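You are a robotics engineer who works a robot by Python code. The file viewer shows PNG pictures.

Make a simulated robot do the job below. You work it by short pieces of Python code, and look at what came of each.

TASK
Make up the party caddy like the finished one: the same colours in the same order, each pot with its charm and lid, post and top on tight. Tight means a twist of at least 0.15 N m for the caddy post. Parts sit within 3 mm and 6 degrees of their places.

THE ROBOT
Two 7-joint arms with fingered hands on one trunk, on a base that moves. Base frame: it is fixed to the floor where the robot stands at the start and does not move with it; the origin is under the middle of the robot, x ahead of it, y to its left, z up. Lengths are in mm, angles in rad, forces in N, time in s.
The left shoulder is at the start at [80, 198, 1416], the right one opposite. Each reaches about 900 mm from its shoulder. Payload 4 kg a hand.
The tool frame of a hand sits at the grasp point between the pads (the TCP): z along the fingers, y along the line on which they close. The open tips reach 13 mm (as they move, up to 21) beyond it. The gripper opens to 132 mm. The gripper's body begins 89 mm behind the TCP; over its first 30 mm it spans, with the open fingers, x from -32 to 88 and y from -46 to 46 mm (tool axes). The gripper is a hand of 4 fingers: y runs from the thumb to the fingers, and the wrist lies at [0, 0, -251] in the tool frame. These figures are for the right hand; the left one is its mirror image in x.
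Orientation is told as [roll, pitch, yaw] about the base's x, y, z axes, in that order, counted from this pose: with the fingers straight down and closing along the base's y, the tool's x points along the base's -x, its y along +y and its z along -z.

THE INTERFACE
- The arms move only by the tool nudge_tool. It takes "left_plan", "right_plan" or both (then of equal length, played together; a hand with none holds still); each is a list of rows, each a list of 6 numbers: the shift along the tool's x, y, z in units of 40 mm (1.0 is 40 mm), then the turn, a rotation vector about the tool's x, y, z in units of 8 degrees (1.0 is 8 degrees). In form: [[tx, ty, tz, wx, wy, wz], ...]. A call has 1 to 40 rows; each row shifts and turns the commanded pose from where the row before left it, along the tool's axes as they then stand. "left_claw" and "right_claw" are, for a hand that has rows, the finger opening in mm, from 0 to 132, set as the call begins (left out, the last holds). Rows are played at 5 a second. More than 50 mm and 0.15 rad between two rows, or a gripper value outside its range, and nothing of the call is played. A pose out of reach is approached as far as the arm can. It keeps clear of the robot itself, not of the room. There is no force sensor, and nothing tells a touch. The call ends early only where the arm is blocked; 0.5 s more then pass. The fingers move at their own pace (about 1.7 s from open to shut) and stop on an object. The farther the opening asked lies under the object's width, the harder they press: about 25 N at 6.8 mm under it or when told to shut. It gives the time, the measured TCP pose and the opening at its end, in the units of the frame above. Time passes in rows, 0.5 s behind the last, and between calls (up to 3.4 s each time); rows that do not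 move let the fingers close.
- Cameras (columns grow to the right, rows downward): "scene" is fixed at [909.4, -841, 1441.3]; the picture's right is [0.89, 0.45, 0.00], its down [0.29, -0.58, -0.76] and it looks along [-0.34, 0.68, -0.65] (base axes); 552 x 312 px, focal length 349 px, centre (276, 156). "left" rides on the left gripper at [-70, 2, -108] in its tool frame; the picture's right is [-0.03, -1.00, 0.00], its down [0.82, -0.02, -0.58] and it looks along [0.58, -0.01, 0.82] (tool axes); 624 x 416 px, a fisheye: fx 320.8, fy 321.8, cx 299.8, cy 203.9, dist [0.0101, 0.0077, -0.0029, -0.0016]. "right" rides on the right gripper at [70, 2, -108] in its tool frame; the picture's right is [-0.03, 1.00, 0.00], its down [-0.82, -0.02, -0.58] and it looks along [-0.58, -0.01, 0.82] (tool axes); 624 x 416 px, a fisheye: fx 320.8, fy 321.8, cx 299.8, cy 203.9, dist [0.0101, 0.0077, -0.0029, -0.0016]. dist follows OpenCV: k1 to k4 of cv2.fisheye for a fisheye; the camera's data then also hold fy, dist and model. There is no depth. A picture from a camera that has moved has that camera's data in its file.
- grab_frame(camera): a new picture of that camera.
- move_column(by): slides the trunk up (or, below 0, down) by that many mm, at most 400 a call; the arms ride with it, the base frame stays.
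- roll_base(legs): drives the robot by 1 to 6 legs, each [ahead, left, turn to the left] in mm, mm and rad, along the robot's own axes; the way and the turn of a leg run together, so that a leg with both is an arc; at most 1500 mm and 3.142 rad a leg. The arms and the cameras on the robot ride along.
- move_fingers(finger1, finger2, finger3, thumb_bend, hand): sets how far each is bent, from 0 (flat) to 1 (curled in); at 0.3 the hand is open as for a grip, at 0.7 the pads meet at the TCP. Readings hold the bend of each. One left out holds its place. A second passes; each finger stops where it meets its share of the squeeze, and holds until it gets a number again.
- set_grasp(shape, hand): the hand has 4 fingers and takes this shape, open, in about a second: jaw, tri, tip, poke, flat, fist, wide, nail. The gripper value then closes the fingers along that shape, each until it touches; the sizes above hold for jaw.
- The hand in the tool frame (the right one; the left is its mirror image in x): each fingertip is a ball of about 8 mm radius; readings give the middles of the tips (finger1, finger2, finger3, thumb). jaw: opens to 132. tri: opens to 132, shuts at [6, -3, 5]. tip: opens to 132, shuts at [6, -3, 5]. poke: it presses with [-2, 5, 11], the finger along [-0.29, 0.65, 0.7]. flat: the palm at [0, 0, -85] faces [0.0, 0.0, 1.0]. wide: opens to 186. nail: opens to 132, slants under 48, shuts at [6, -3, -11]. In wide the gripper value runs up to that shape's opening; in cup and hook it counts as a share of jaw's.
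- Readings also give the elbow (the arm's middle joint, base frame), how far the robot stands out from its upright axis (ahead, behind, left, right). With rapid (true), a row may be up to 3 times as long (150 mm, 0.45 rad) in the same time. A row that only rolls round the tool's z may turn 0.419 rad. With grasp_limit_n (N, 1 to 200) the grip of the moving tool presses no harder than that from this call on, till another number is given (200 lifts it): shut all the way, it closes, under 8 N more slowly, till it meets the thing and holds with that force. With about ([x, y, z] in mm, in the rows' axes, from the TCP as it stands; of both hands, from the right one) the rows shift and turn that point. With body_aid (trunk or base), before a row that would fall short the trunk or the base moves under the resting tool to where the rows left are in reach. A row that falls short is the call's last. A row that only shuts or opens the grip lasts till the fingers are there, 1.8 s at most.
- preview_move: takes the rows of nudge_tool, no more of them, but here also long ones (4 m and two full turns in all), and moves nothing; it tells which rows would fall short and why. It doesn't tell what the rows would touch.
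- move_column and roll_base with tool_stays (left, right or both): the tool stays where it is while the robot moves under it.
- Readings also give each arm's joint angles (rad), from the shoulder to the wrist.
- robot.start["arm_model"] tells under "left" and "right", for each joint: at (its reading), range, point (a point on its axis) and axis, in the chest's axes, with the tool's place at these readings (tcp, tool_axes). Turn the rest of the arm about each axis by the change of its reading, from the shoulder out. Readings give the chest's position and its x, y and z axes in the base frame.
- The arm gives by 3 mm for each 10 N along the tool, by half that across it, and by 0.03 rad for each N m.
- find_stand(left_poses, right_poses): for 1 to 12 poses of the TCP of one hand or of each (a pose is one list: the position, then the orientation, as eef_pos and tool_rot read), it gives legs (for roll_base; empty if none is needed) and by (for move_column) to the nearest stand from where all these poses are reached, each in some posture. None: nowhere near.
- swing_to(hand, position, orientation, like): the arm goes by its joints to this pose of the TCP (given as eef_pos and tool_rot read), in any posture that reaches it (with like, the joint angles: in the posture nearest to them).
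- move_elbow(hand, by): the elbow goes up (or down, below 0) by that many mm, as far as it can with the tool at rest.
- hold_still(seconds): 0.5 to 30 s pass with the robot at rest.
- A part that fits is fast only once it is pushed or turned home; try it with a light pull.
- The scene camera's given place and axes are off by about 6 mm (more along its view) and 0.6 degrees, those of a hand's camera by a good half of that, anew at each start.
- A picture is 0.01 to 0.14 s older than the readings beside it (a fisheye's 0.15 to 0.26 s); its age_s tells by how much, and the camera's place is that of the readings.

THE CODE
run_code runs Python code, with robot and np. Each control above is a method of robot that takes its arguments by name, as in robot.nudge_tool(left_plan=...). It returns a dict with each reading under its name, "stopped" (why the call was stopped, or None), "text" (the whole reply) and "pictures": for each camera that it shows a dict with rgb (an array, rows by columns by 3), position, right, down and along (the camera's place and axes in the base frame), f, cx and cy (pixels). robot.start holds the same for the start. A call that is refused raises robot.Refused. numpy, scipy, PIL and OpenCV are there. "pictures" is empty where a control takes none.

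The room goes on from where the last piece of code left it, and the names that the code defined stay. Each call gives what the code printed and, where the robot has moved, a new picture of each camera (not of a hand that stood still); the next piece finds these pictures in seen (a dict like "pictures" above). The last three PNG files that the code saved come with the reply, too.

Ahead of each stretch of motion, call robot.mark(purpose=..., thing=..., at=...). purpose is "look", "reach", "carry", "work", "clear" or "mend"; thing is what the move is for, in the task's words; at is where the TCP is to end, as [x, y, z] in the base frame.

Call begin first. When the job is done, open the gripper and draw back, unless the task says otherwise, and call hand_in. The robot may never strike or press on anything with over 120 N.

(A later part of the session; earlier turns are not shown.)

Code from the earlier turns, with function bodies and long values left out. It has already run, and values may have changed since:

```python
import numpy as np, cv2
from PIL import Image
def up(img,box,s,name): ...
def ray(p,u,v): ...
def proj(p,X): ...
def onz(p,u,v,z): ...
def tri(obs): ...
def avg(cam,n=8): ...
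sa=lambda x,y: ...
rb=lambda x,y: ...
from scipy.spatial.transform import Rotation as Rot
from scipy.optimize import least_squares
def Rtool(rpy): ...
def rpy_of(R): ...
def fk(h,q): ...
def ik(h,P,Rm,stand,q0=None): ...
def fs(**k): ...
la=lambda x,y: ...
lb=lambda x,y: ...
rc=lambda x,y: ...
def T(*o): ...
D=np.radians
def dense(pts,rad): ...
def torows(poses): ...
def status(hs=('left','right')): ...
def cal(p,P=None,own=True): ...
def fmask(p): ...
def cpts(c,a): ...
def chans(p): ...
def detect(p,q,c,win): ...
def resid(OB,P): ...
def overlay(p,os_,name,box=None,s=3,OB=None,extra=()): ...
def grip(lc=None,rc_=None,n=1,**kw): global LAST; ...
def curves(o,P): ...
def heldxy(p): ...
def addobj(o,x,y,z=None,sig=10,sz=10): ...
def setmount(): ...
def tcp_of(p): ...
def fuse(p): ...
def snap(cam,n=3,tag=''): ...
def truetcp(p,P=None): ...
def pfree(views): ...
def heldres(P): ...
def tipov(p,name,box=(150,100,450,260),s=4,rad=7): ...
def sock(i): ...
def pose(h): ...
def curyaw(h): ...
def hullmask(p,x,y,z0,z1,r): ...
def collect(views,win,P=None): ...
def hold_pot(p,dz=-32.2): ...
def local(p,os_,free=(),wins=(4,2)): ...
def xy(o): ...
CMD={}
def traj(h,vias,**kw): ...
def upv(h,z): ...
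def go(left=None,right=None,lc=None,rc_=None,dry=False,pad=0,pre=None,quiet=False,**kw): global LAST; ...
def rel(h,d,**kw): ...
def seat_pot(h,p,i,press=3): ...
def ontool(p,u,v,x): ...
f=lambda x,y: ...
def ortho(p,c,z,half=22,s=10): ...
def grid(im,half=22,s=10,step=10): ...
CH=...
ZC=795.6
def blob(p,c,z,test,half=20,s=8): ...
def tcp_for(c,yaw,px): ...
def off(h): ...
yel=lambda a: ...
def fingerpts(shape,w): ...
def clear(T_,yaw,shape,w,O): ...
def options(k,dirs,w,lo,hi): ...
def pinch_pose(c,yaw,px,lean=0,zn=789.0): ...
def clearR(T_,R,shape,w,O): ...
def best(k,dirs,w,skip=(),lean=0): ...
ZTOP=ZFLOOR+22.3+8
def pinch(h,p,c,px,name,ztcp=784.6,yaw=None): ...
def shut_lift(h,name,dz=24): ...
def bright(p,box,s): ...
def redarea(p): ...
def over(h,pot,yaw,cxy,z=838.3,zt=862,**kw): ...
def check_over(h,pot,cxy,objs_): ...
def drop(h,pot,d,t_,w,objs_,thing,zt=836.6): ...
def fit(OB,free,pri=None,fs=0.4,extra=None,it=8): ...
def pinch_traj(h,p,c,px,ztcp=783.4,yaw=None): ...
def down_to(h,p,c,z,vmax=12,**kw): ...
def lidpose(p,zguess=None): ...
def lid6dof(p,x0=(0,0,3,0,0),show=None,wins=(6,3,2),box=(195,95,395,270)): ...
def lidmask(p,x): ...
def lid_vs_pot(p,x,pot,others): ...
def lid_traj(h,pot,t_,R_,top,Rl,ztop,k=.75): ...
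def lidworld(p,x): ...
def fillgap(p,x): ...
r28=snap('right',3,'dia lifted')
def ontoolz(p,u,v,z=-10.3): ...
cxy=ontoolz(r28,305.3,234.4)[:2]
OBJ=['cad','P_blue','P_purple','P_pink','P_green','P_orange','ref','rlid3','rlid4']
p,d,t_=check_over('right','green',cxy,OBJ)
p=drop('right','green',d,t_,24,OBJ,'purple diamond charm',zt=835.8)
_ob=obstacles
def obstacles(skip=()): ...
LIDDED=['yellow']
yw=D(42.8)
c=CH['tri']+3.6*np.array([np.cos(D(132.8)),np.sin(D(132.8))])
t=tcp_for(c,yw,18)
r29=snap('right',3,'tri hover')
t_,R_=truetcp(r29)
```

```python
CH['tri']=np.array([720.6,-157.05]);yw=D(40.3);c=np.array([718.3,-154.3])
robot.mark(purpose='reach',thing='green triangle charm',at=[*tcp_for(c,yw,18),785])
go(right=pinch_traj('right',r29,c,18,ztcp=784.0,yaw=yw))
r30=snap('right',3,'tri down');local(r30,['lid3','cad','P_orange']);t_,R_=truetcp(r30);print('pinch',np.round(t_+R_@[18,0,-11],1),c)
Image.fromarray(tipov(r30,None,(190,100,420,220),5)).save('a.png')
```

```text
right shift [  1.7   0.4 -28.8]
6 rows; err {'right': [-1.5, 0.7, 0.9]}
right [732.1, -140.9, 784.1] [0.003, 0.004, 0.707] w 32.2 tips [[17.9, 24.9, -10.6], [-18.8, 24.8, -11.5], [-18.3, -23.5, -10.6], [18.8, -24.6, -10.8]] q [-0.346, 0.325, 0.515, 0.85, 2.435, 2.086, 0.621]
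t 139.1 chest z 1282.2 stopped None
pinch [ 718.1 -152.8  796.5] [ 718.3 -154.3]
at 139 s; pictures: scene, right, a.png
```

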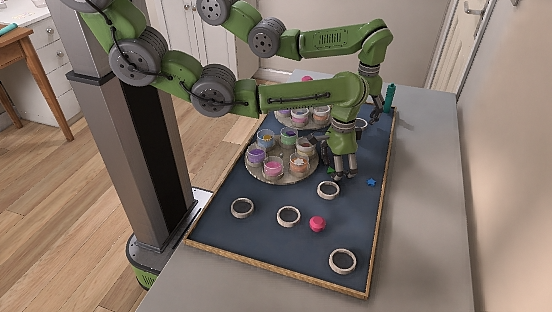

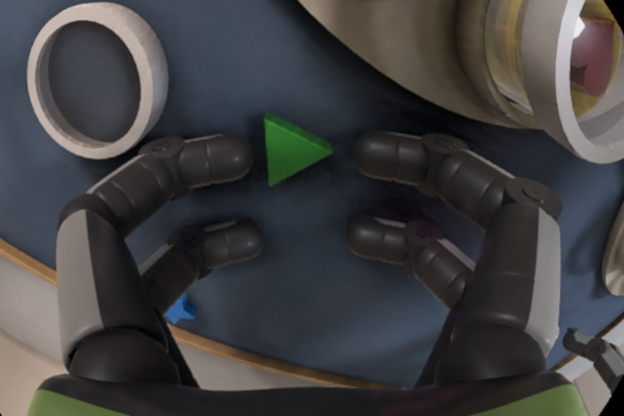

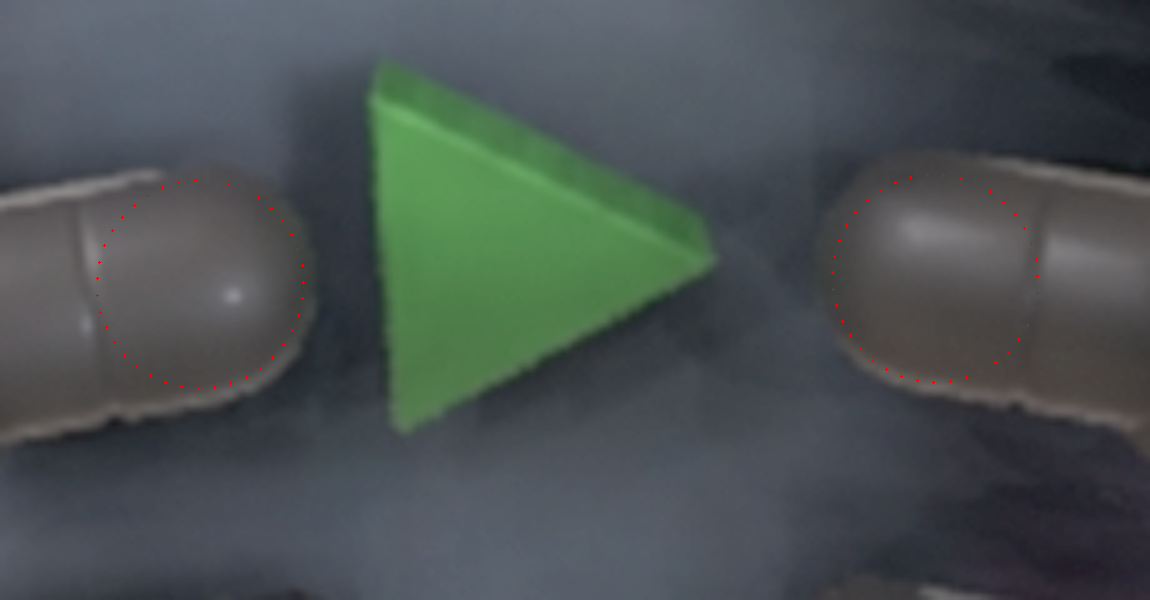

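```python
robot.mark(purpose='reach',thing='green triangle charm',at=[732,-141,785])
grip(rc_=12,n=6,grasp_limit_n=5)
r31=snap('right',2,'tri pinched')
robot.mark(purpose='carry',thing='green triangle charm',at=[732,-141,810])
go(right=rel('right',[0,0,26],vmax=7,acc=3))
r32=snap('right',3,'tri lifted')
Image.fromarray(np.hstack([tipov(p,None,(220,100,400,220),4) for p in(r31,r32)])).save('a.png')
```

```text
right [732.2, -142.5, 784.2] [0.001, 0.006, 0.707] w 14.8 tips [[18.0, 15.3, -10.6], [-17.5, 9.6, -13.0], [-18.0, -8.7, -13.5], [18.5, -18.7, -11.0]] q [-0.346, 0.328, 0.511, 0.845, 2.435, 2.084, 0.623]
t 140.6 chest z 1283.4 stopped None
5 rows; err {'right': [-3.1, 1.7, 0.8]}
right [730.5, -139.9, 810.0] [0.003, 0.004, 0.707] w 13.9 tips [[18.0, 15.3, -10.6], [-17.8, 9.5, -12.7], [-18.0, -8.7, -13.5], [18.5, -18.7, -11.0]] q [-0.347, 0.302, 0.583, 0.866, 2.379, 2.182, 0.569]
t 142.0 chest z 1283.4 stopped None
at 142 s; pictures: scene, right, a.png
```

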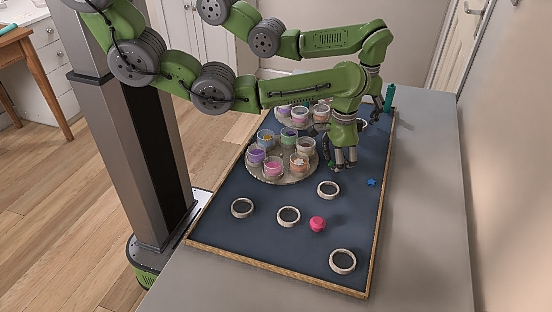

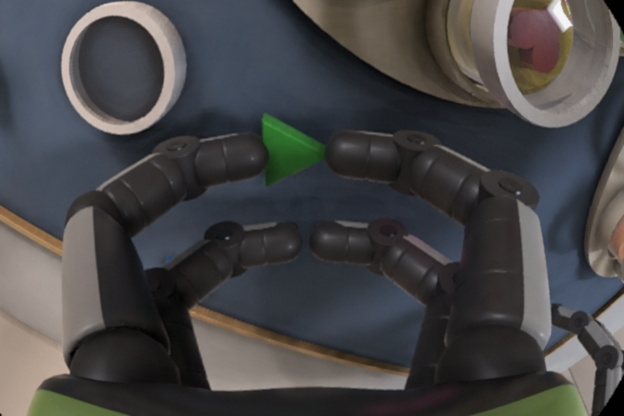

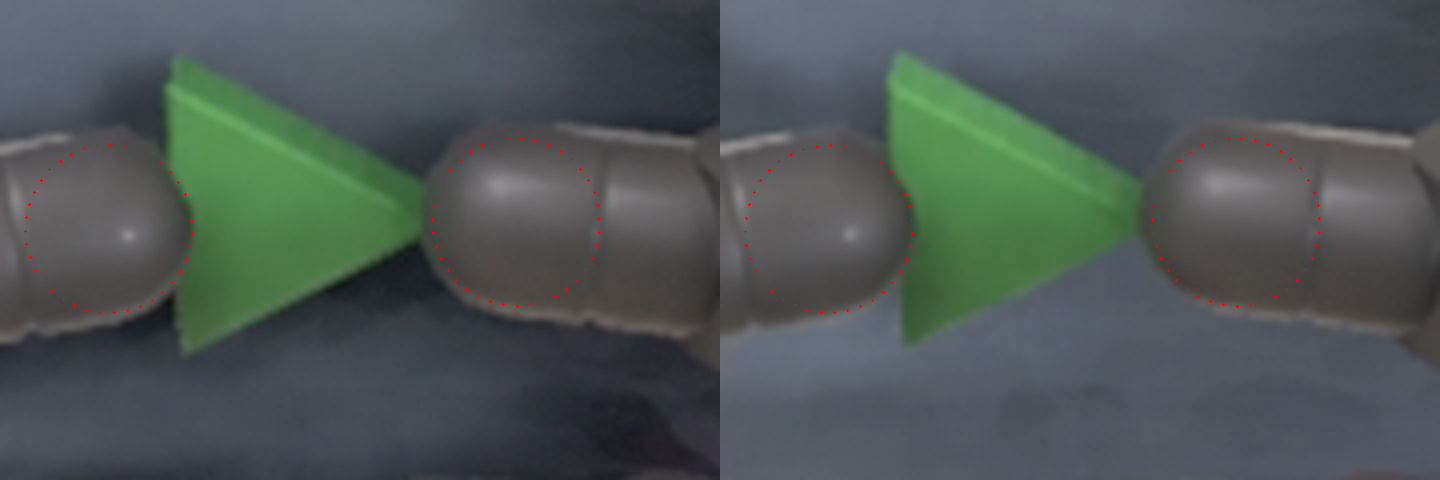

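```python
cxy=ontoolz(r32,285.6,153.9,-9.8)[:2];print(cxy)
go(right=over('right','purple',D(38),cxy,thing='green triangle charm',r0=18,r1=22,zt=862,z=838))
OBJ=['cad','P_blue','P_purple','P_pink','P_green','P_orange','lid1']
p,d,t_=check_over('right','purple',cxy,OBJ)
```

```text
[18.5 -5.7]
11 rows; err {'right': [-1.3, -0.6, 1.0]}
right [531.7, -196.8, 839.0] [0.003, 0.002, 0.663] w 10.9 tips [[17.4, 13.8, -10.8], [-18.3, 14.4, -11.3], [-17.7, -12.4, -11.2], [18.3, -14.0, -11.9]] q [-0.48, -0.585, 1.03, 1.508, 2.115, 2.553, 0.485]
t 144.7 chest z 1286.2 stopped None
tcp [ 531.  -196.5  839.3] needs [2.  0.3]
at 145 s; pictures: scene, right, a.png
```

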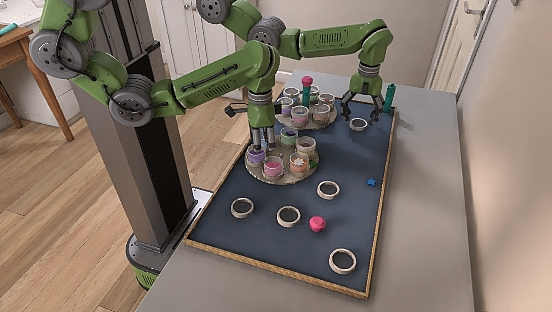

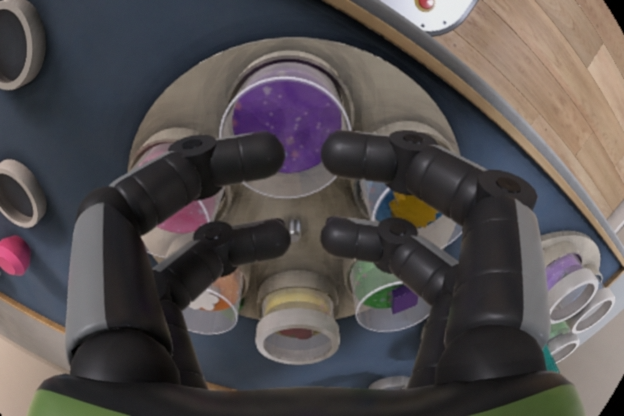

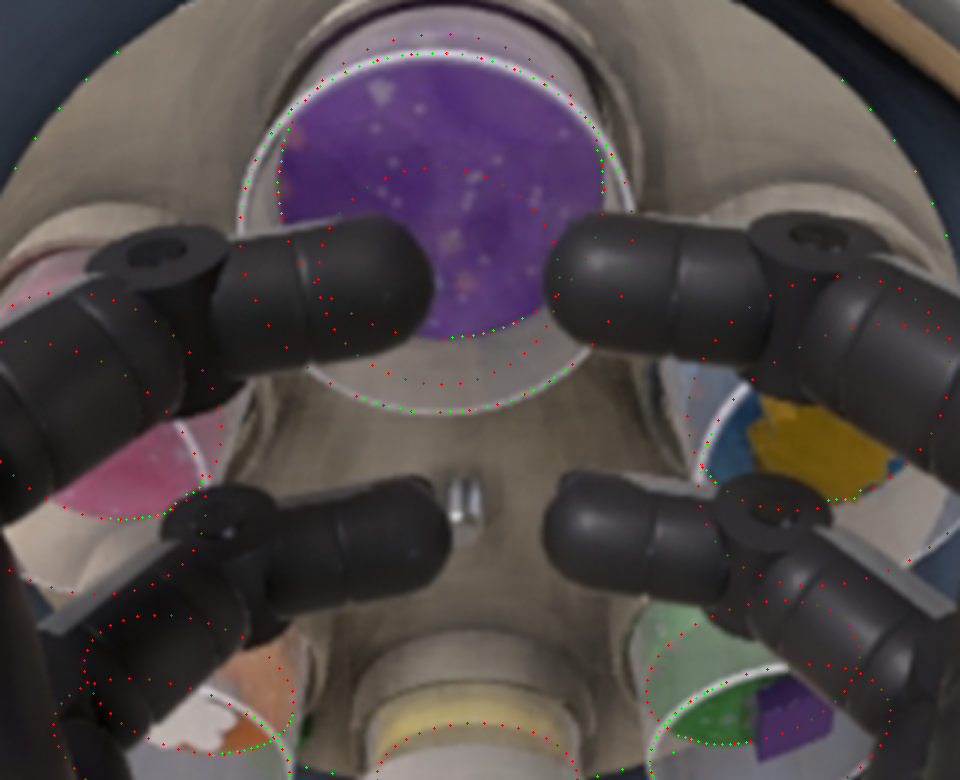

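```python
s6=snap('scene',6,'tri fell');l40=snap('left',4,'lid6 hover b')
a=cv2.resize(s6['rgb'][135:190,280:345],None,fx=12,fy=12,interpolation=cv2.INTER_CUBIC)
Image.fromarray(a).save('a.png')
Image.fromarray(np.hstack([bright(l40,(130,300,280,400),5),bright(p,(180,270,330,370),5)])).save('b.png')
for z in(792,800,805): print(np.round(onz(cal(s6),313.5,164,z),1))
```

```text
[ 671.  -152.1  792. ]
[ 673.9 -160.6  800. ]
[ 675.7 -165.9  805. ]
at 145 s; pictures: a.png, b.png
```

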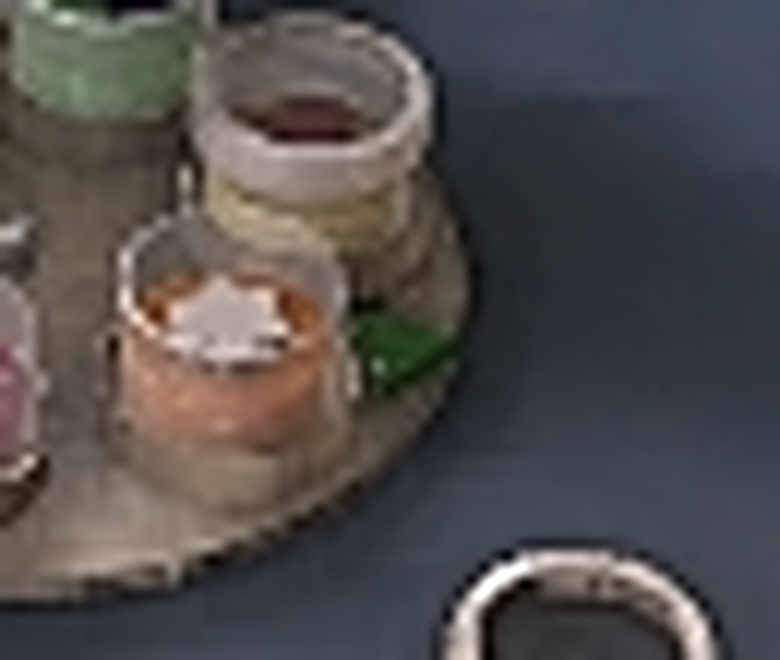

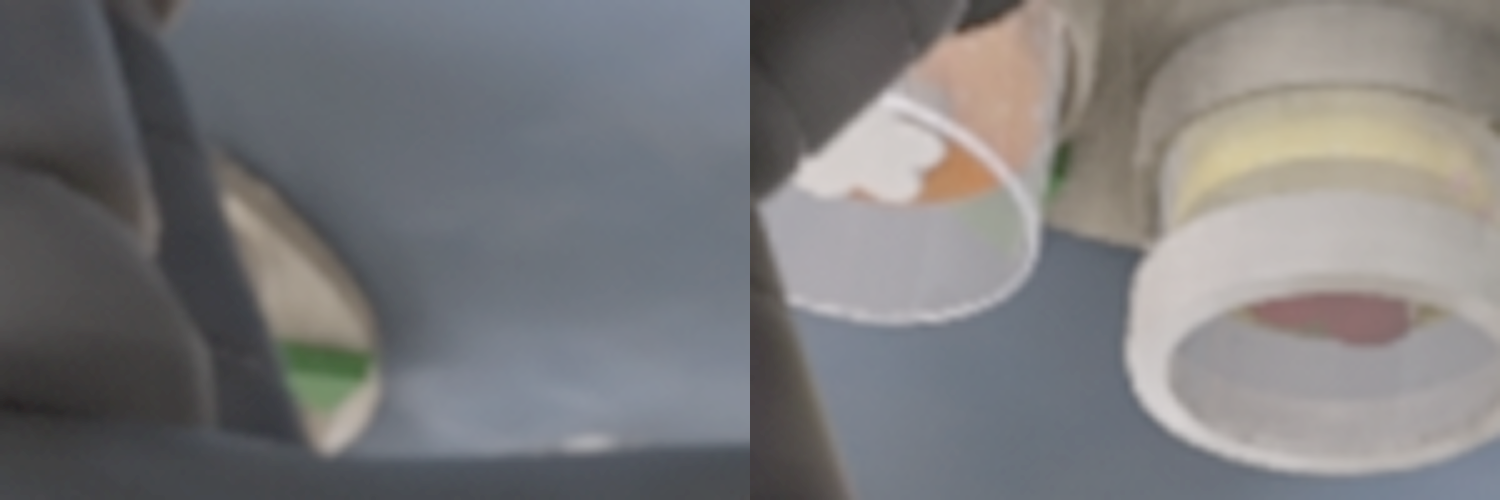

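```python
yw=D(8);t=tcp_for((678,-162),yw,18)
robot.mark(purpose='mend',thing='green triangle charm',at=[*t,845])
go(right=traj('right',[upv('right',856),[*t,856],[*t,846]],yaw=yw,rad=[(14,30),(30,10)],rot=(15,-10),vmax=38,acc=11),rc_=30)
r33=snap('right',4,'tri on plate')
OB=local(r33,['lid3','cad','P_orange','P_pink','lid6','lid2']);t_,R_=truetcp(r33);print('pinch',np.round(t_+R_@[18,0,-11],1))
Image.fromarray(grid(ortho(r33,(672,-162),803.6,50,10),50,10,10)).save('b.png')
```

```text
8 rows; err {'right': [-0.8, -0.6, 0.7]}
right [695.0, -160.1, 846.7] [0.004, 0.009, 0.145] w 29.4 tips [[18.4, 23.2, -11.2], [-17.7, 22.4, -11.3], [-17.6, -22.8, -10.5], [19.4, -23.8, -11.3]] q [-0.344, 0.112, 0.735, 1.065, 2.183, 2.471, 0.932]
t 146.6 chest z 1281.5 stopped None
pinch [ 676.2 -162.7  857.9]
at 147 s; pictures: scene, right, b.png
```

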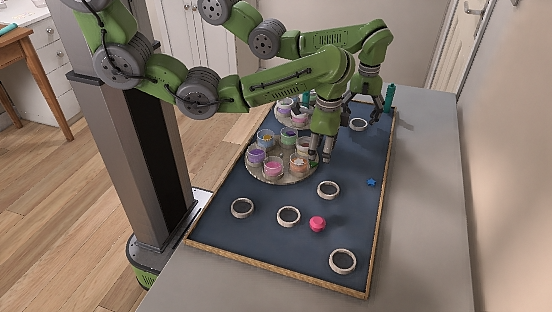

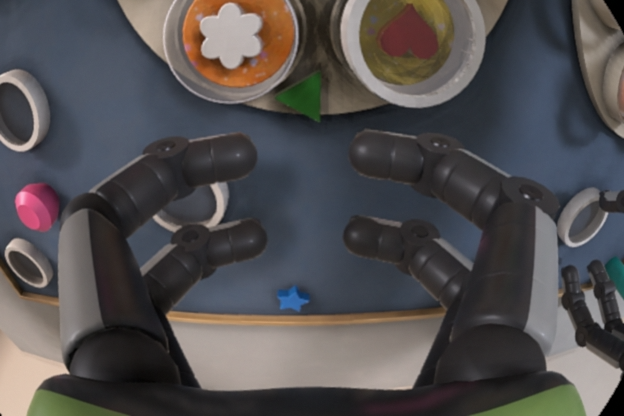

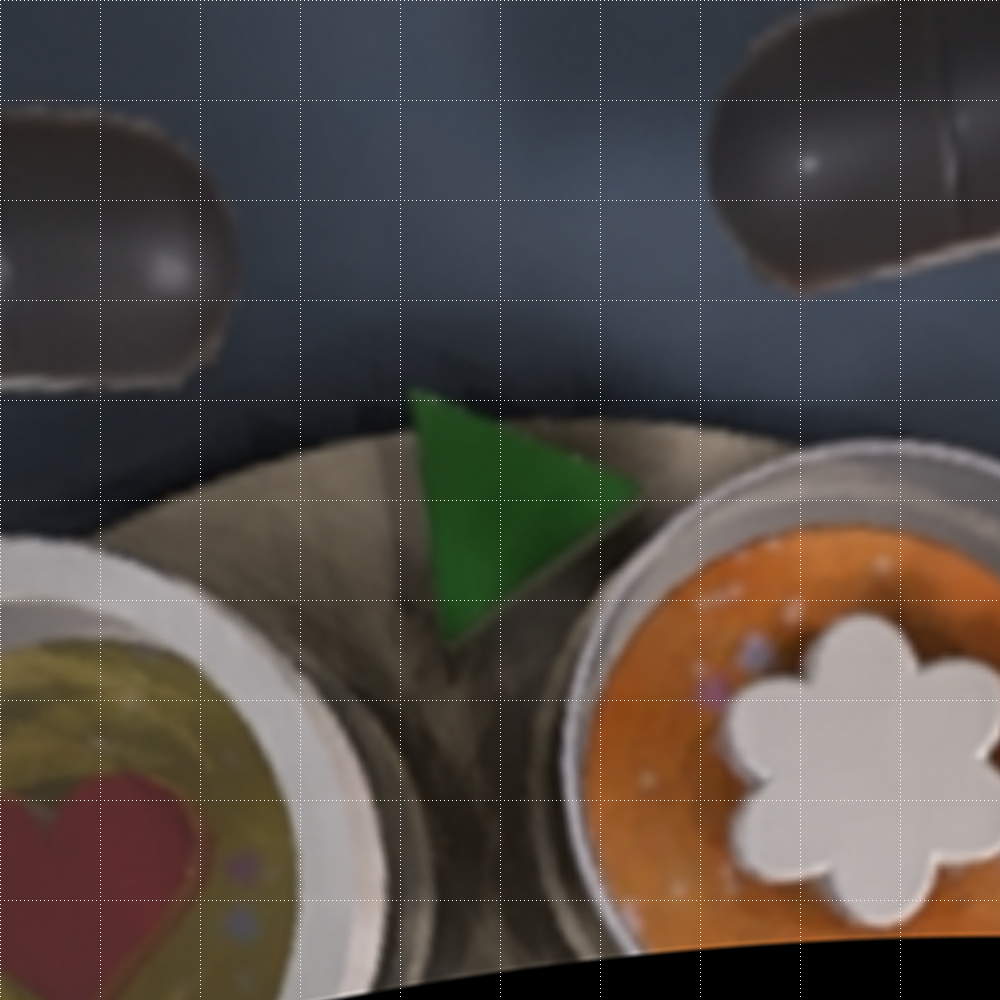

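```python
robot.mark(purpose='mend',thing='green triangle charm',at=[695,-160,846])
LAST=robot.move_fingers(finger1=0.0,hand='right');status(['right']);print(LAST['right_bend'],LAST['right_shape'])
r34=snap('right',3,'one finger');s7=snap('scene',3)
up(s7['rgb'],(295,115,355,175),12,'a.png')
```

```text
right [694.9, -159.9, 846.7] [0.004, 0.005, 0.146] w 38.8 tips [[18.0, 30.7, -8.2], [-17.7, 22.4, -11.3], [-17.6, -22.8, -10.5], [19.4, -23.8, -11.3]] q [-0.346, 0.11, 0.735, 1.07, 2.185, 2.47, 0.934]
t 147.9 chest z 1281.5 stopped None
[0.59, 0.66, 0.66, 0.5] fingers
at 148 s; pictures: scene, right, a.png
```

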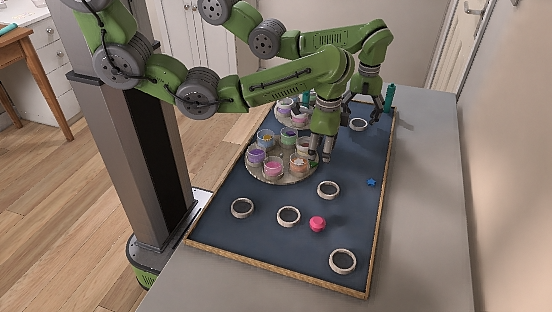

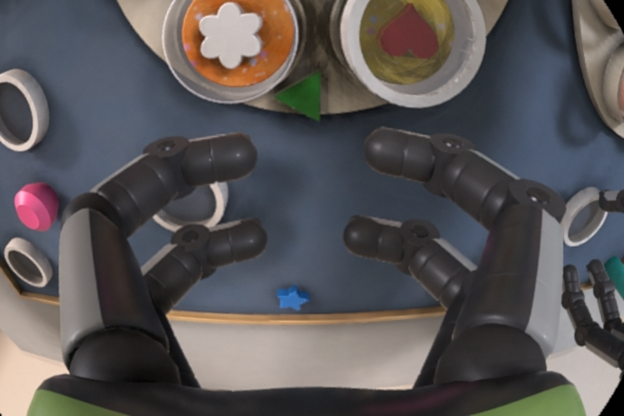

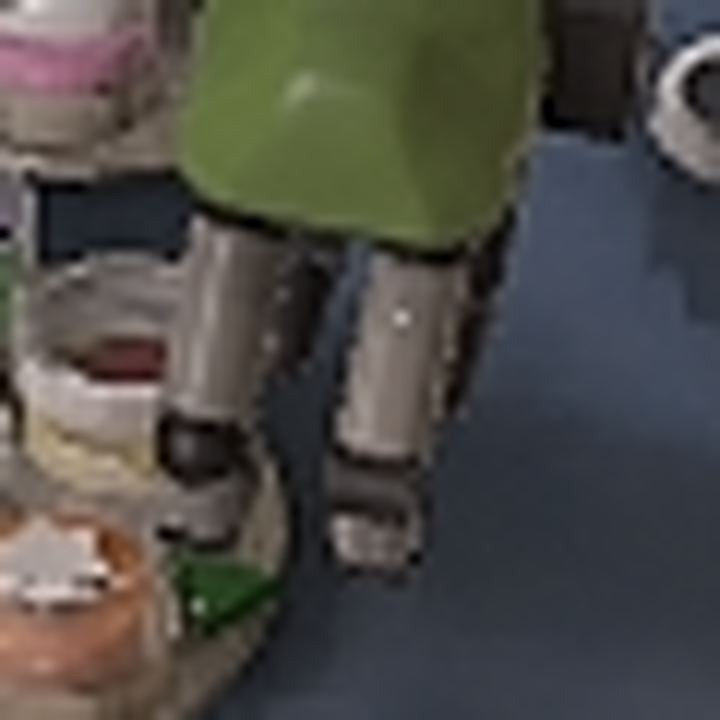

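```python
LAST=robot.nudge_tool(right_plan=[[0.]*6]*4,grasp_limit_n=20);status(['right']);print(LAST['right_bend'],LAST['right_shape'])
```

```text
right [694.9, -159.9, 846.7] [0.004, 0.005, 0.146] w 64.3 tips [[18.0, 55.7, -3.4], [-17.7, 22.4, -11.3], [-17.6, -22.8, -10.5], [19.4, -23.8, -11.3]] q [-0.346, 0.11, 0.735, 1.07, 2.185, 2.47, 0.934]
t 149.2 chest z 1281.5 stopped None
[0.42, 0.66, 0.66, 0.51] fingers
at 149 s; pictures: scene, right
```

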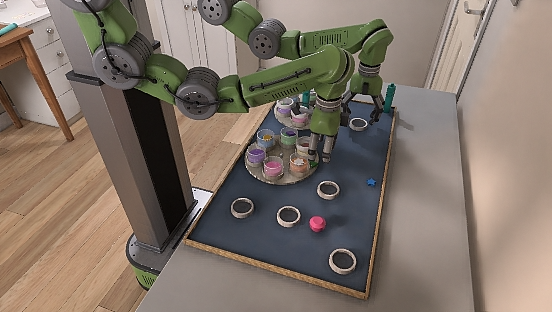

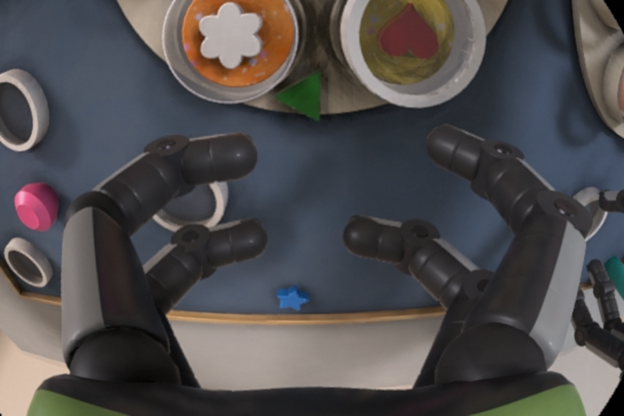

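```python
LAST=robot.move_fingers(finger1=0.3,hand='right');status(['right']);print(LAST['right_bend'],LAST['right_shape'])
r34=snap('right',3,'one finger')
Image.fromarray(tipov(r34,None,(380,80,624,300),4)).save('a.png')
```

```text
right [694.9, -159.9, 846.7] [0.004, 0.005, 0.146] w 60.6 tips [[18.4, 51.7, 6.0], [-17.7, 22.4, -11.3], [-17.6, -22.8, -10.5], [19.4, -23.8, -11.3]] q [-0.346, 0.11, 0.735, 1.07, 2.185, 2.47, 0.934]
t 150.5 chest z 1281.5 stopped None
[0.44, 0.66, 0.66, 0.51] fingers
at 150 s; pictures: scene, right, a.png
```

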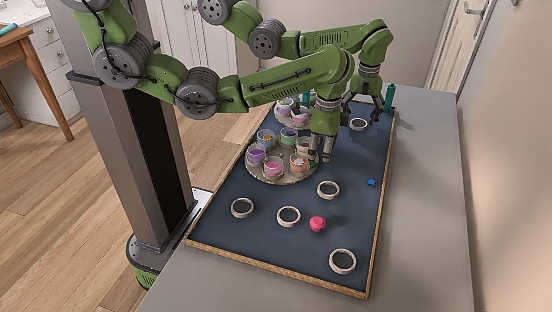

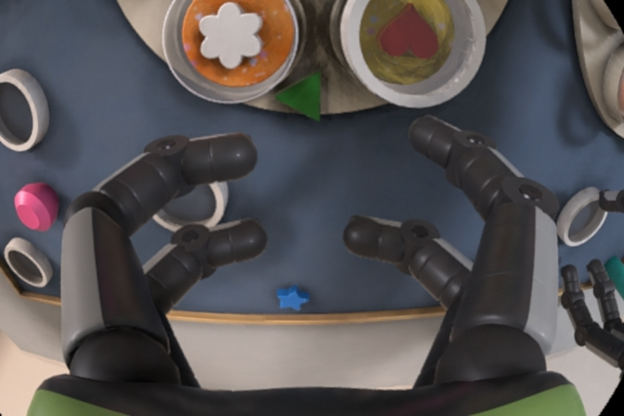

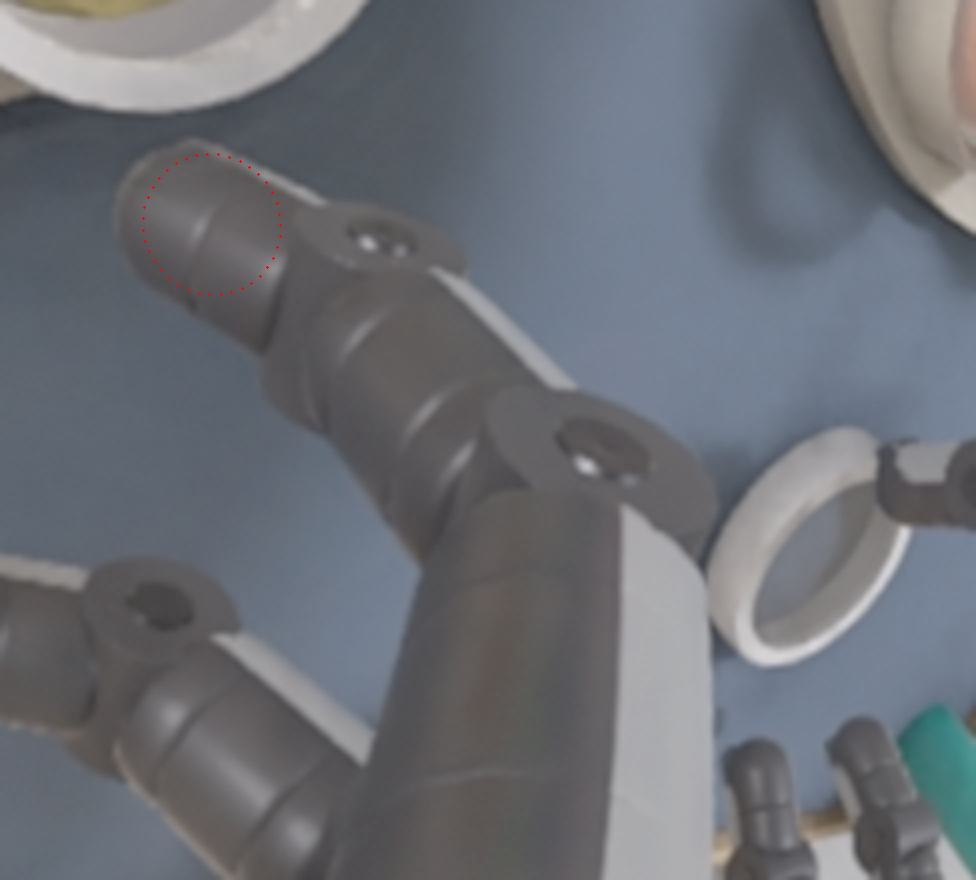

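```python
FT=np.array([18,74,5.])
yw=D(8);Q=np.array([668.8,-162.5]);t=Q-(Rtool([0,0,yw])@FT)[:2]+[1,0]
robot.mark(purpose='mend',thing='green triangle charm',at=[*t,816])
go(right=traj('right',[[708,-190,847],[*t,845],[*t,828]],rad=[30,(25,12)],vmax=16,acc=6),pad=1)
r35=snap('right',3,'finger over tri')
OB=local(r35,['lid3','cad','P_orange','P_pink','lid2','lid1']);t_,R_=truetcp(r35);print('tip',np.round(t_+R_@LAST['right_fingertips'][0],1),LAST['right_bend'])
Image.fromarray(tipov(r35,None,(380,60,624,280),4)).save('a.png')
```

```text
8 rows; err {'right': [-1.9, 0.3, 0.2]}
right [696.0, -233.0, 828.2] [0.004, 0.005, 0.146] w 83.6 tips [[17.9, 73.8, 4.8], [-17.7, 22.4, -11.3], [-17.6, -22.8, -10.5], [19.4, -23.8, -11.3]] q [-0.195, -0.002, 0.759, 1.14, 2.206, 2.442, 0.805]
t 152.7 chest z 1281.5 stopped None
tip [ 668.5 -162.7  825.3] [0.3, 0.66, 0.66, 0.47]
at 153 s; pictures: scene, right, a.png
```

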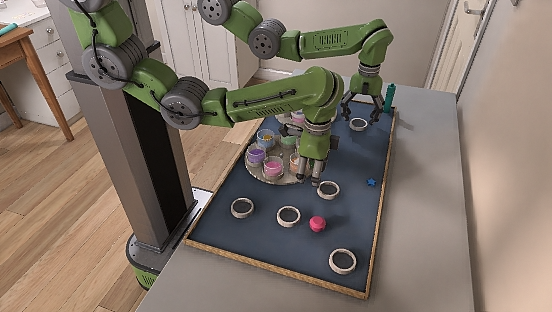

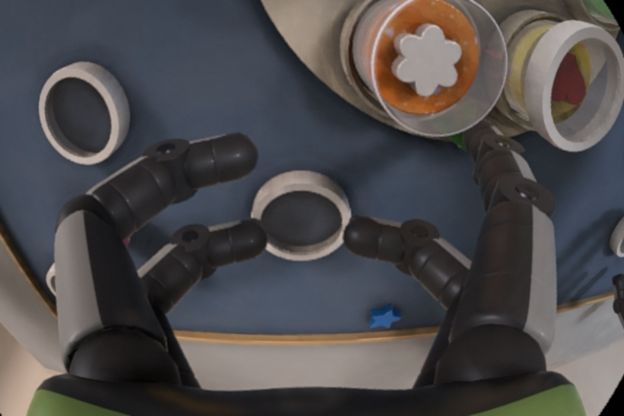

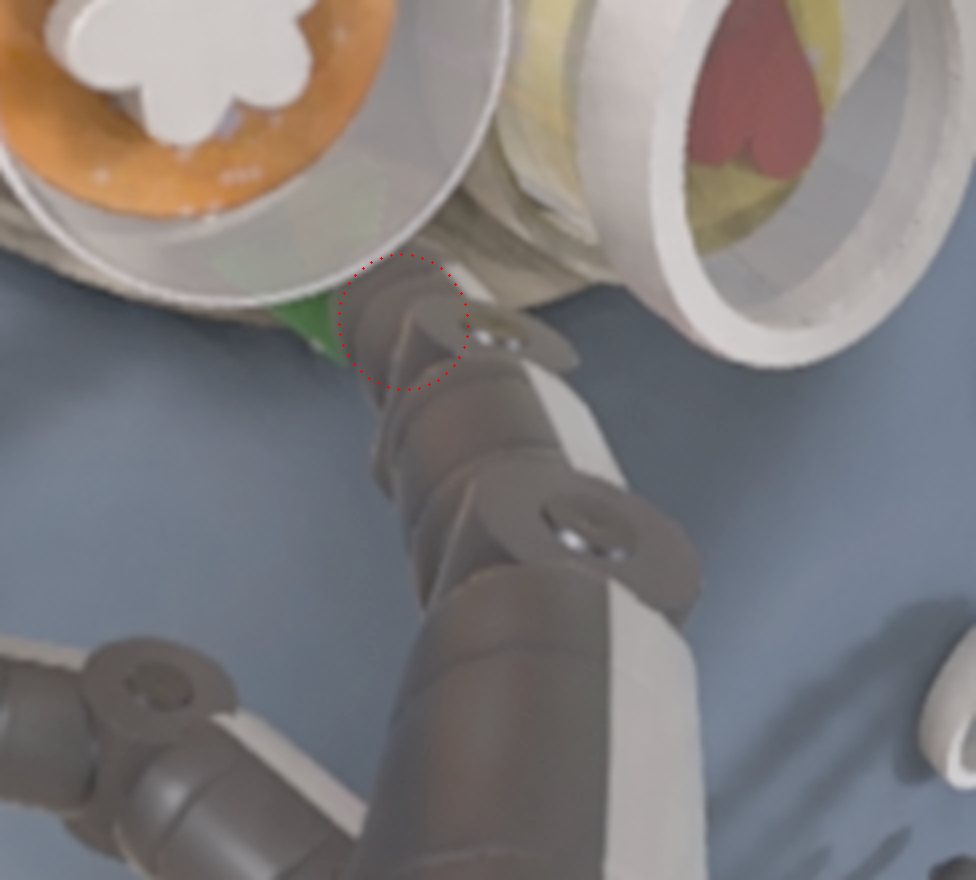

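```python
P0=CMD['right'][0].copy();u=np.array([np.cos(D(22)),np.sin(D(22)),0]);dz=np.array([0,0,1.])
robot.mark(purpose='mend',thing='green triangle charm',at=[float(x) for x in P0-16.3*dz+13*u])
go(right=traj('right',[P0-16.3*dz,P0-16.3*dz+13*u],rad=1,vmax=5,acc=3))
r36=snap('right',3,'dragging tri')
OB=local(r36,['lid3','cad','P_orange','P_pink','lid2']);t_,R_=truetcp(r36);print('tip',np.round(t_+R_@LAST['right_fingertips'][0],1),LAST['right_bend'])
s8=snap('scene',3)
Image.fromarray(np.hstack([tipov(r36,None,(400,60,580,220),4),grid(ortho(r36,(678,-160),803.6,32,10),32,10,10)])).save('a.png')
```

```text
7 rows; err {'right': [-1.6, 1.0, 2.6]}
right [708.4, -227.4, 814.3] [0.013, 0.008, 0.147] w 83.1 tips [[18.8, 72.3, 6.1], [-17.7, 22.4, -11.3], [-17.6, -22.8, -10.5], [19.4, -23.8, -11.3]] q [-0.192, 0.068, 0.677, 1.11, 2.272, 2.361, 0.86]
t 154.6 chest z 1281.5 stopped None
tip [ 678.8 -158.9  809.3] [0.3, 0.66, 0.66, 0.47]
at 155 s; pictures: scene, right, a.png
```

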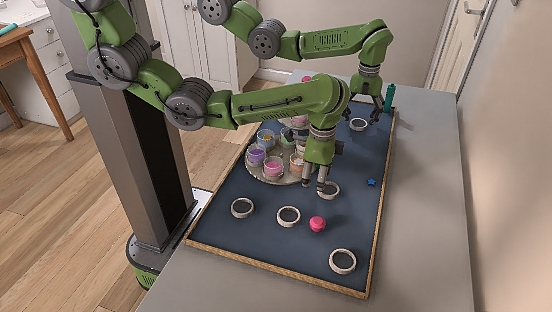

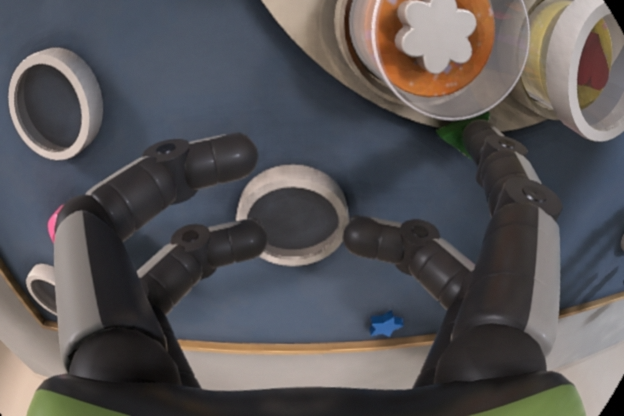

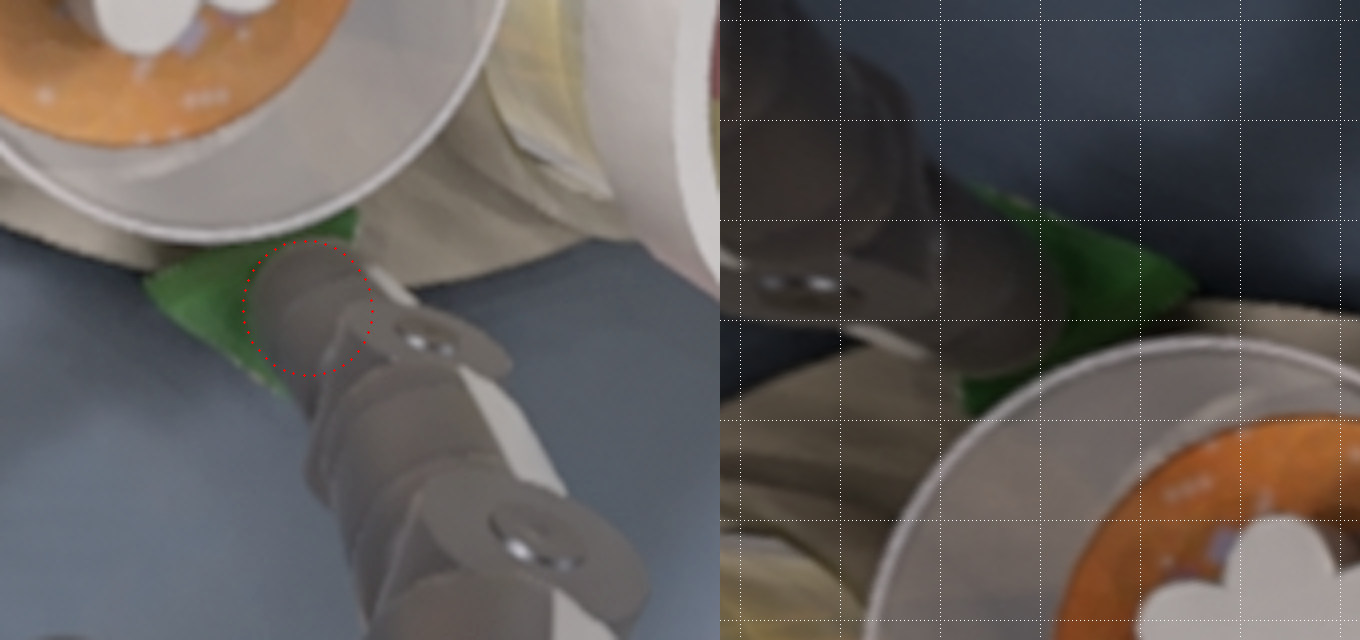

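```python
P0=CMD['right'][0].copy();u=np.array([np.cos(D(22)),np.sin(D(22)),0]);u2=np.array([np.cos(D(42)),np.sin(D(42)),0])
A_=P0+17*u-2*dz;B_=P0+22*u-8*dz;C_=B_+26*u2
robot.mark(purpose='mend',thing='green triangle charm',at=[float(x) for x in C_])
go(right=traj('right',[A_,B_,C_,C_+14*dz],rad=[2,2,1],vmax=7,acc=3))
r37=snap('right',3,'tri dragged')
OB=local(r37,['lid3','cad','P_orange','lid2']);t_,R_=truetcp(r37);print('tip',np.round(t_+R_@LAST['right_fingertips'][0],1),LAST['right_bend'])
s8=snap('scene',3)
Image.fromarray(np.hstack([tipov(r37,None,(380,40,560,200),4),grid(ortho(r37,(712,-145),ZC,32,10),32,10,10)])).save('a.png')
```

```text
11 rows; err {'right': [-1.7, 1.3, -0.1]}
right [748.0, -201.5, 817.6] [0.0, 0.002, 0.14] w 83.6 tips [[17.6, 74.2, 5.2], [-17.7, 22.4, -11.3], [-17.6, -22.8, -10.5], [19.4, -23.8, -11.3]] q [-0.223, 0.276, 0.557, 0.972, 2.32, 2.271, 0.956]
t 157.1 chest z 1281.5 stopped None
tip [ 719.4 -131.   812. ] [0.3, 0.66, 0.66, 0.47]
at 157 s; pictures: scene, right, a.png
```

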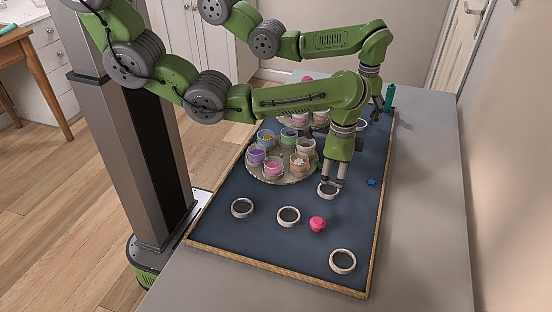

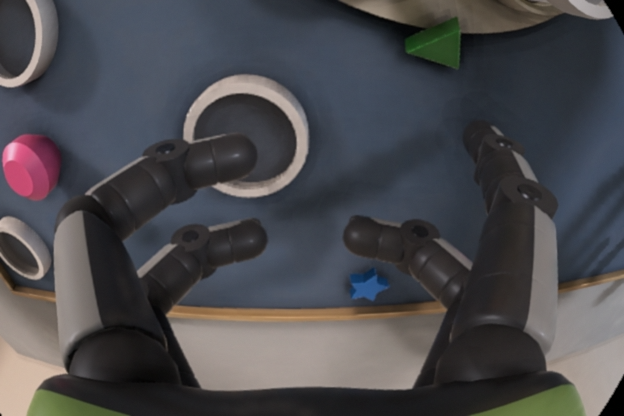

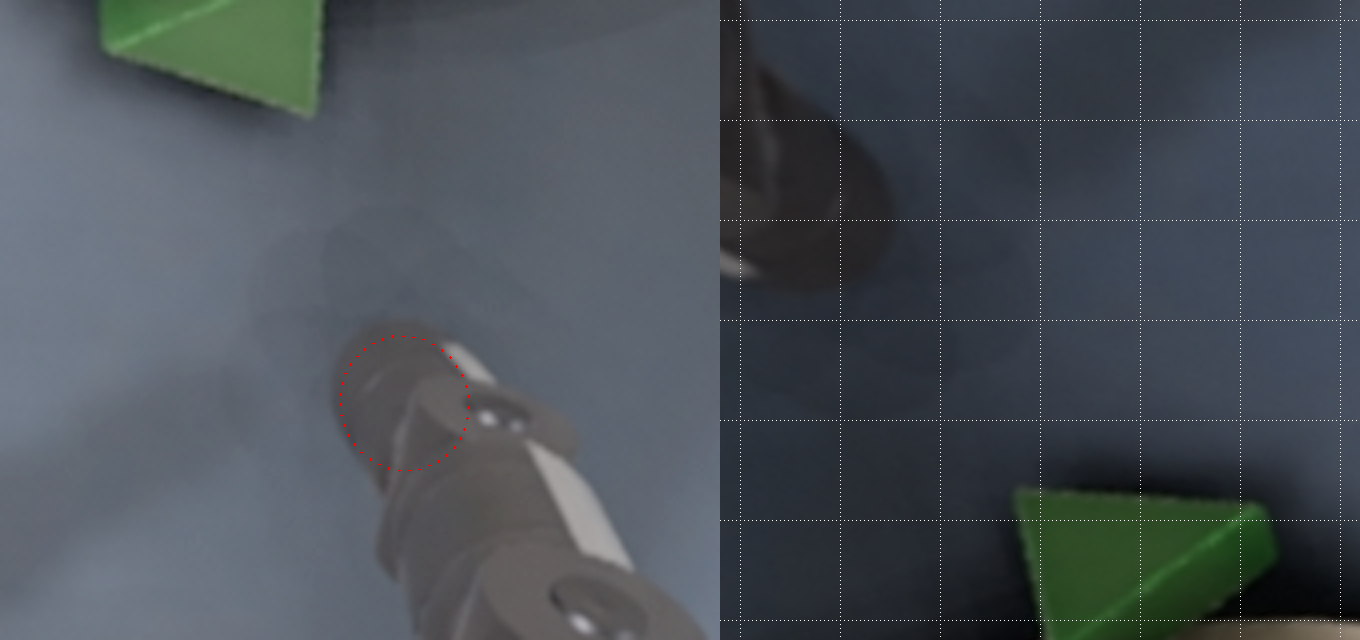

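```python
l41=snap('left',4,'lid6 hover c')
Image.fromarray(np.hstack([bright(r37,(390,0,490,90),8),bright(l41,(165,320,265,410),8)])).save('a.png')
up(s8['rgb'],(300,145,340,185),16,'b.png')
```

```text
at 157 s; pictures: a.png, b.png
```

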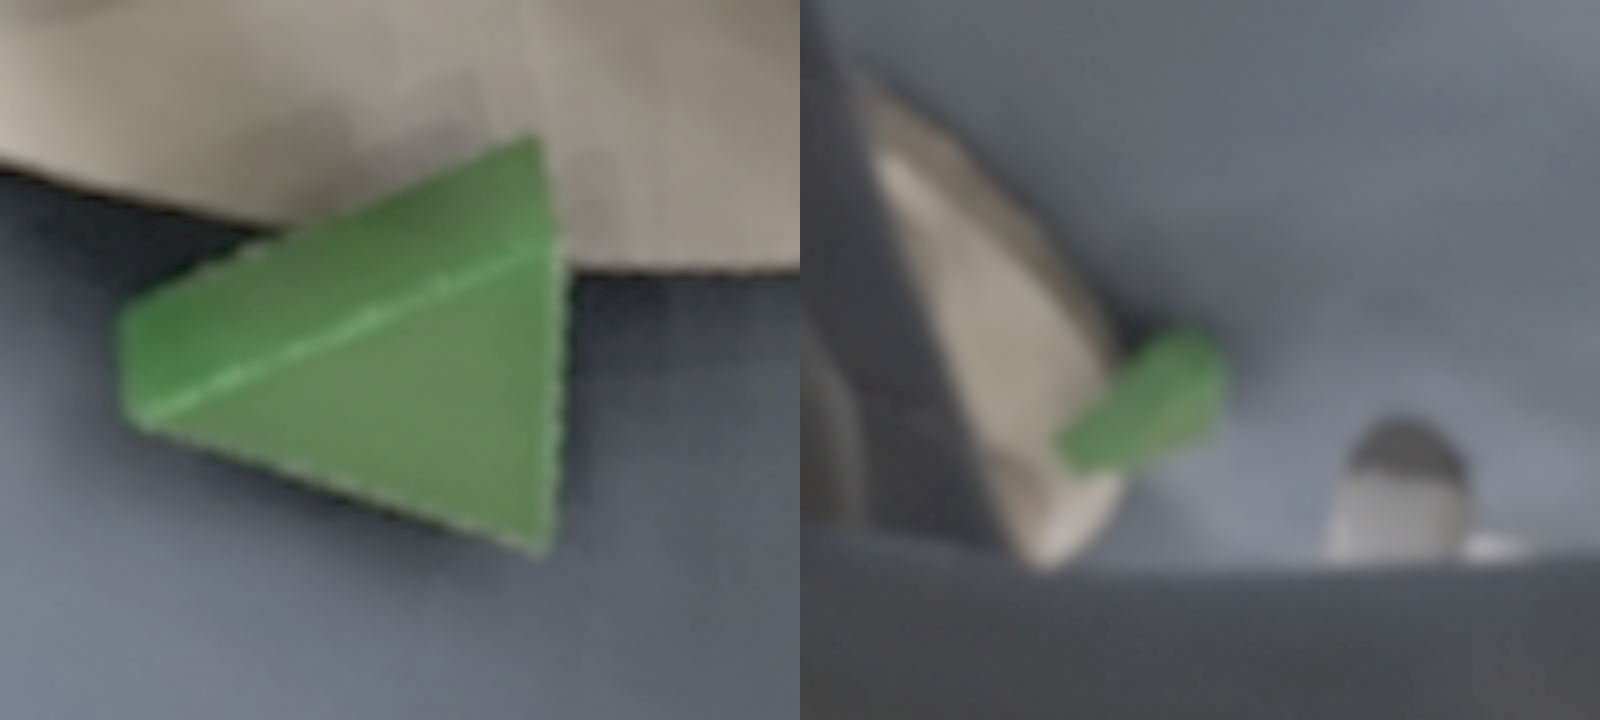

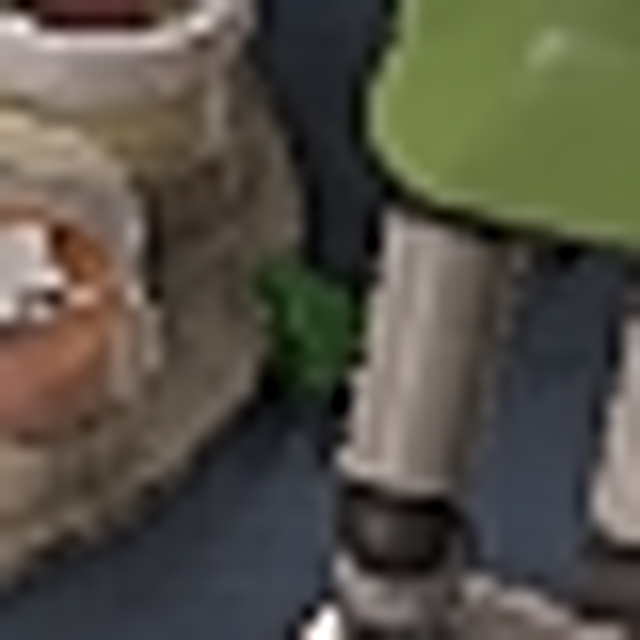

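```python
q=cal(r37);f8=lambda x,y:(390+(x+.5)/8-.5,(y+.5)/8-.5)
obs=np.array([f8(545,556),f8(136,428),f8(568,243),f8(118,318),f8(537,130)])
def prism(x):
    a=D(np.array([50,-70,170.]));V=np.c_[14.6*np.cos(a),14.6*np.sin(a),np.zeros(3)];R=Rot.from_rotvec(x[3:]).as_matrix()
    return x[:3]+(V+[0,0,4])@R.T,x[:3]+(V-[0,0,4])@R.T
def f(x):
    tp,bt=prism(x);return np.r_[(proj(q,np.vstack([tp,bt[1:]]))-obs).ravel(),(bt[:2,2]-787.4)*2]
r_=least_squares(f,[690,-155,795,0,.4,0]);tp,bt=prism(r_.x);print(np.round(tp,1),np.round(bt,1),np.round(r_.fun,1))
```

```text
[[ 695.6 -140.9  792.9]
 [ 694.1 -166.2  793.4]
 [ 679.  -152.4  808.2]] [[ 690.1 -140.8  787.1]
 [ 688.6 -166.   787.6]
 [ 673.5 -152.2  802.4]] [ 0.3  0.4 -0.5  0.3 -0.5  0.2  0.6 -0.3  0.2 -0.5 -0.6  0.5]
at 157 s; pictures: none, as the robot has not moved
```

```python
t_,R_=truetcp(r37);tip=t_+R_@[18,74,5];o_=CMD['right'][0]-tip
W=[(712,-137,820),(675.5,-168.5,820),(675.5,-168.5,804),(682,-163,804),(686,-159.7,802.8),(689.3,-157,799.5),(691,-155.6,796.3),(711,-139,796.3),(707,-142.5,816)]
W=[np.array(w)+o_ for w in W]
robot.mark(purpose='mend',thing='green triangle charm',at=[float(x) for x in W[-2]])
go(right=traj('right',W[:3],rad=[6,(12,8)],vmax=16,acc=6,vend=(8,4)))
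r38=snap('right',2,'behind tri');local(r38,['lid3','cad','P_orange','lid2','P_pink']);t_,R_=truetcp(r38);tip=t_+R_@[18,74,5];print('tip',np.round(tip,1))
e_=np.array([675.5,-168.5,804])-tip;e_=np.clip(e_,-1.5,1.5)
go(right=traj('right',[w+e_ for w in W[3:]],rad=[2,2,2,2,1],vmax=6,acc=3))
r39=snap('right',3,'tri pushed');local(r39,['lid3','cad','P_orange','lid2']);s8=snap('scene',3)
Image.fromarray(np.hstack([bright(r39,(400,60,560,220),4),cv2.resize(s8['rgb'][140:180,305:345],None,fx=16,fy=16,interpolation=cv2.INTER_CUBIC)])).save('a.png')
```

```text
8 rows; err {'right': [-2.2, 0.5, 0.1]}
right [703.9, -239.5, 809.6] [0.0, 0.002, 0.14] w 83.7 tips [[17.6, 74.2, 5.2], [-17.7, 22.4, -11.3], [-17.6, -22.8, -10.5], [19.4, -23.8, -11.3]] q [-0.176, 0.038, 0.675, 1.14, 2.264, 2.353, 0.853]
t 159.1 chest z 1281.5 stopped None
tip [ 676.2 -169.8  804.9]
13 rows; err {'right': [-2.0, -0.3, 1.3]}
right [735.0, -213.1, 821.9] [0.0, 0.002, 0.14] w 83.7 tips [[17.6, 74.2, 5.2], [-17.7, 22.4, -11.3], [-17.6, -22.8, -10.5], [19.4, -23.8, -11.3]] q [-0.213, 0.199, 0.611, 1.03, 2.283, 2.327, 0.909]
t 162.0 chest z 1281.5 stopped None
at 162 s; pictures: scene, right, a.png
```

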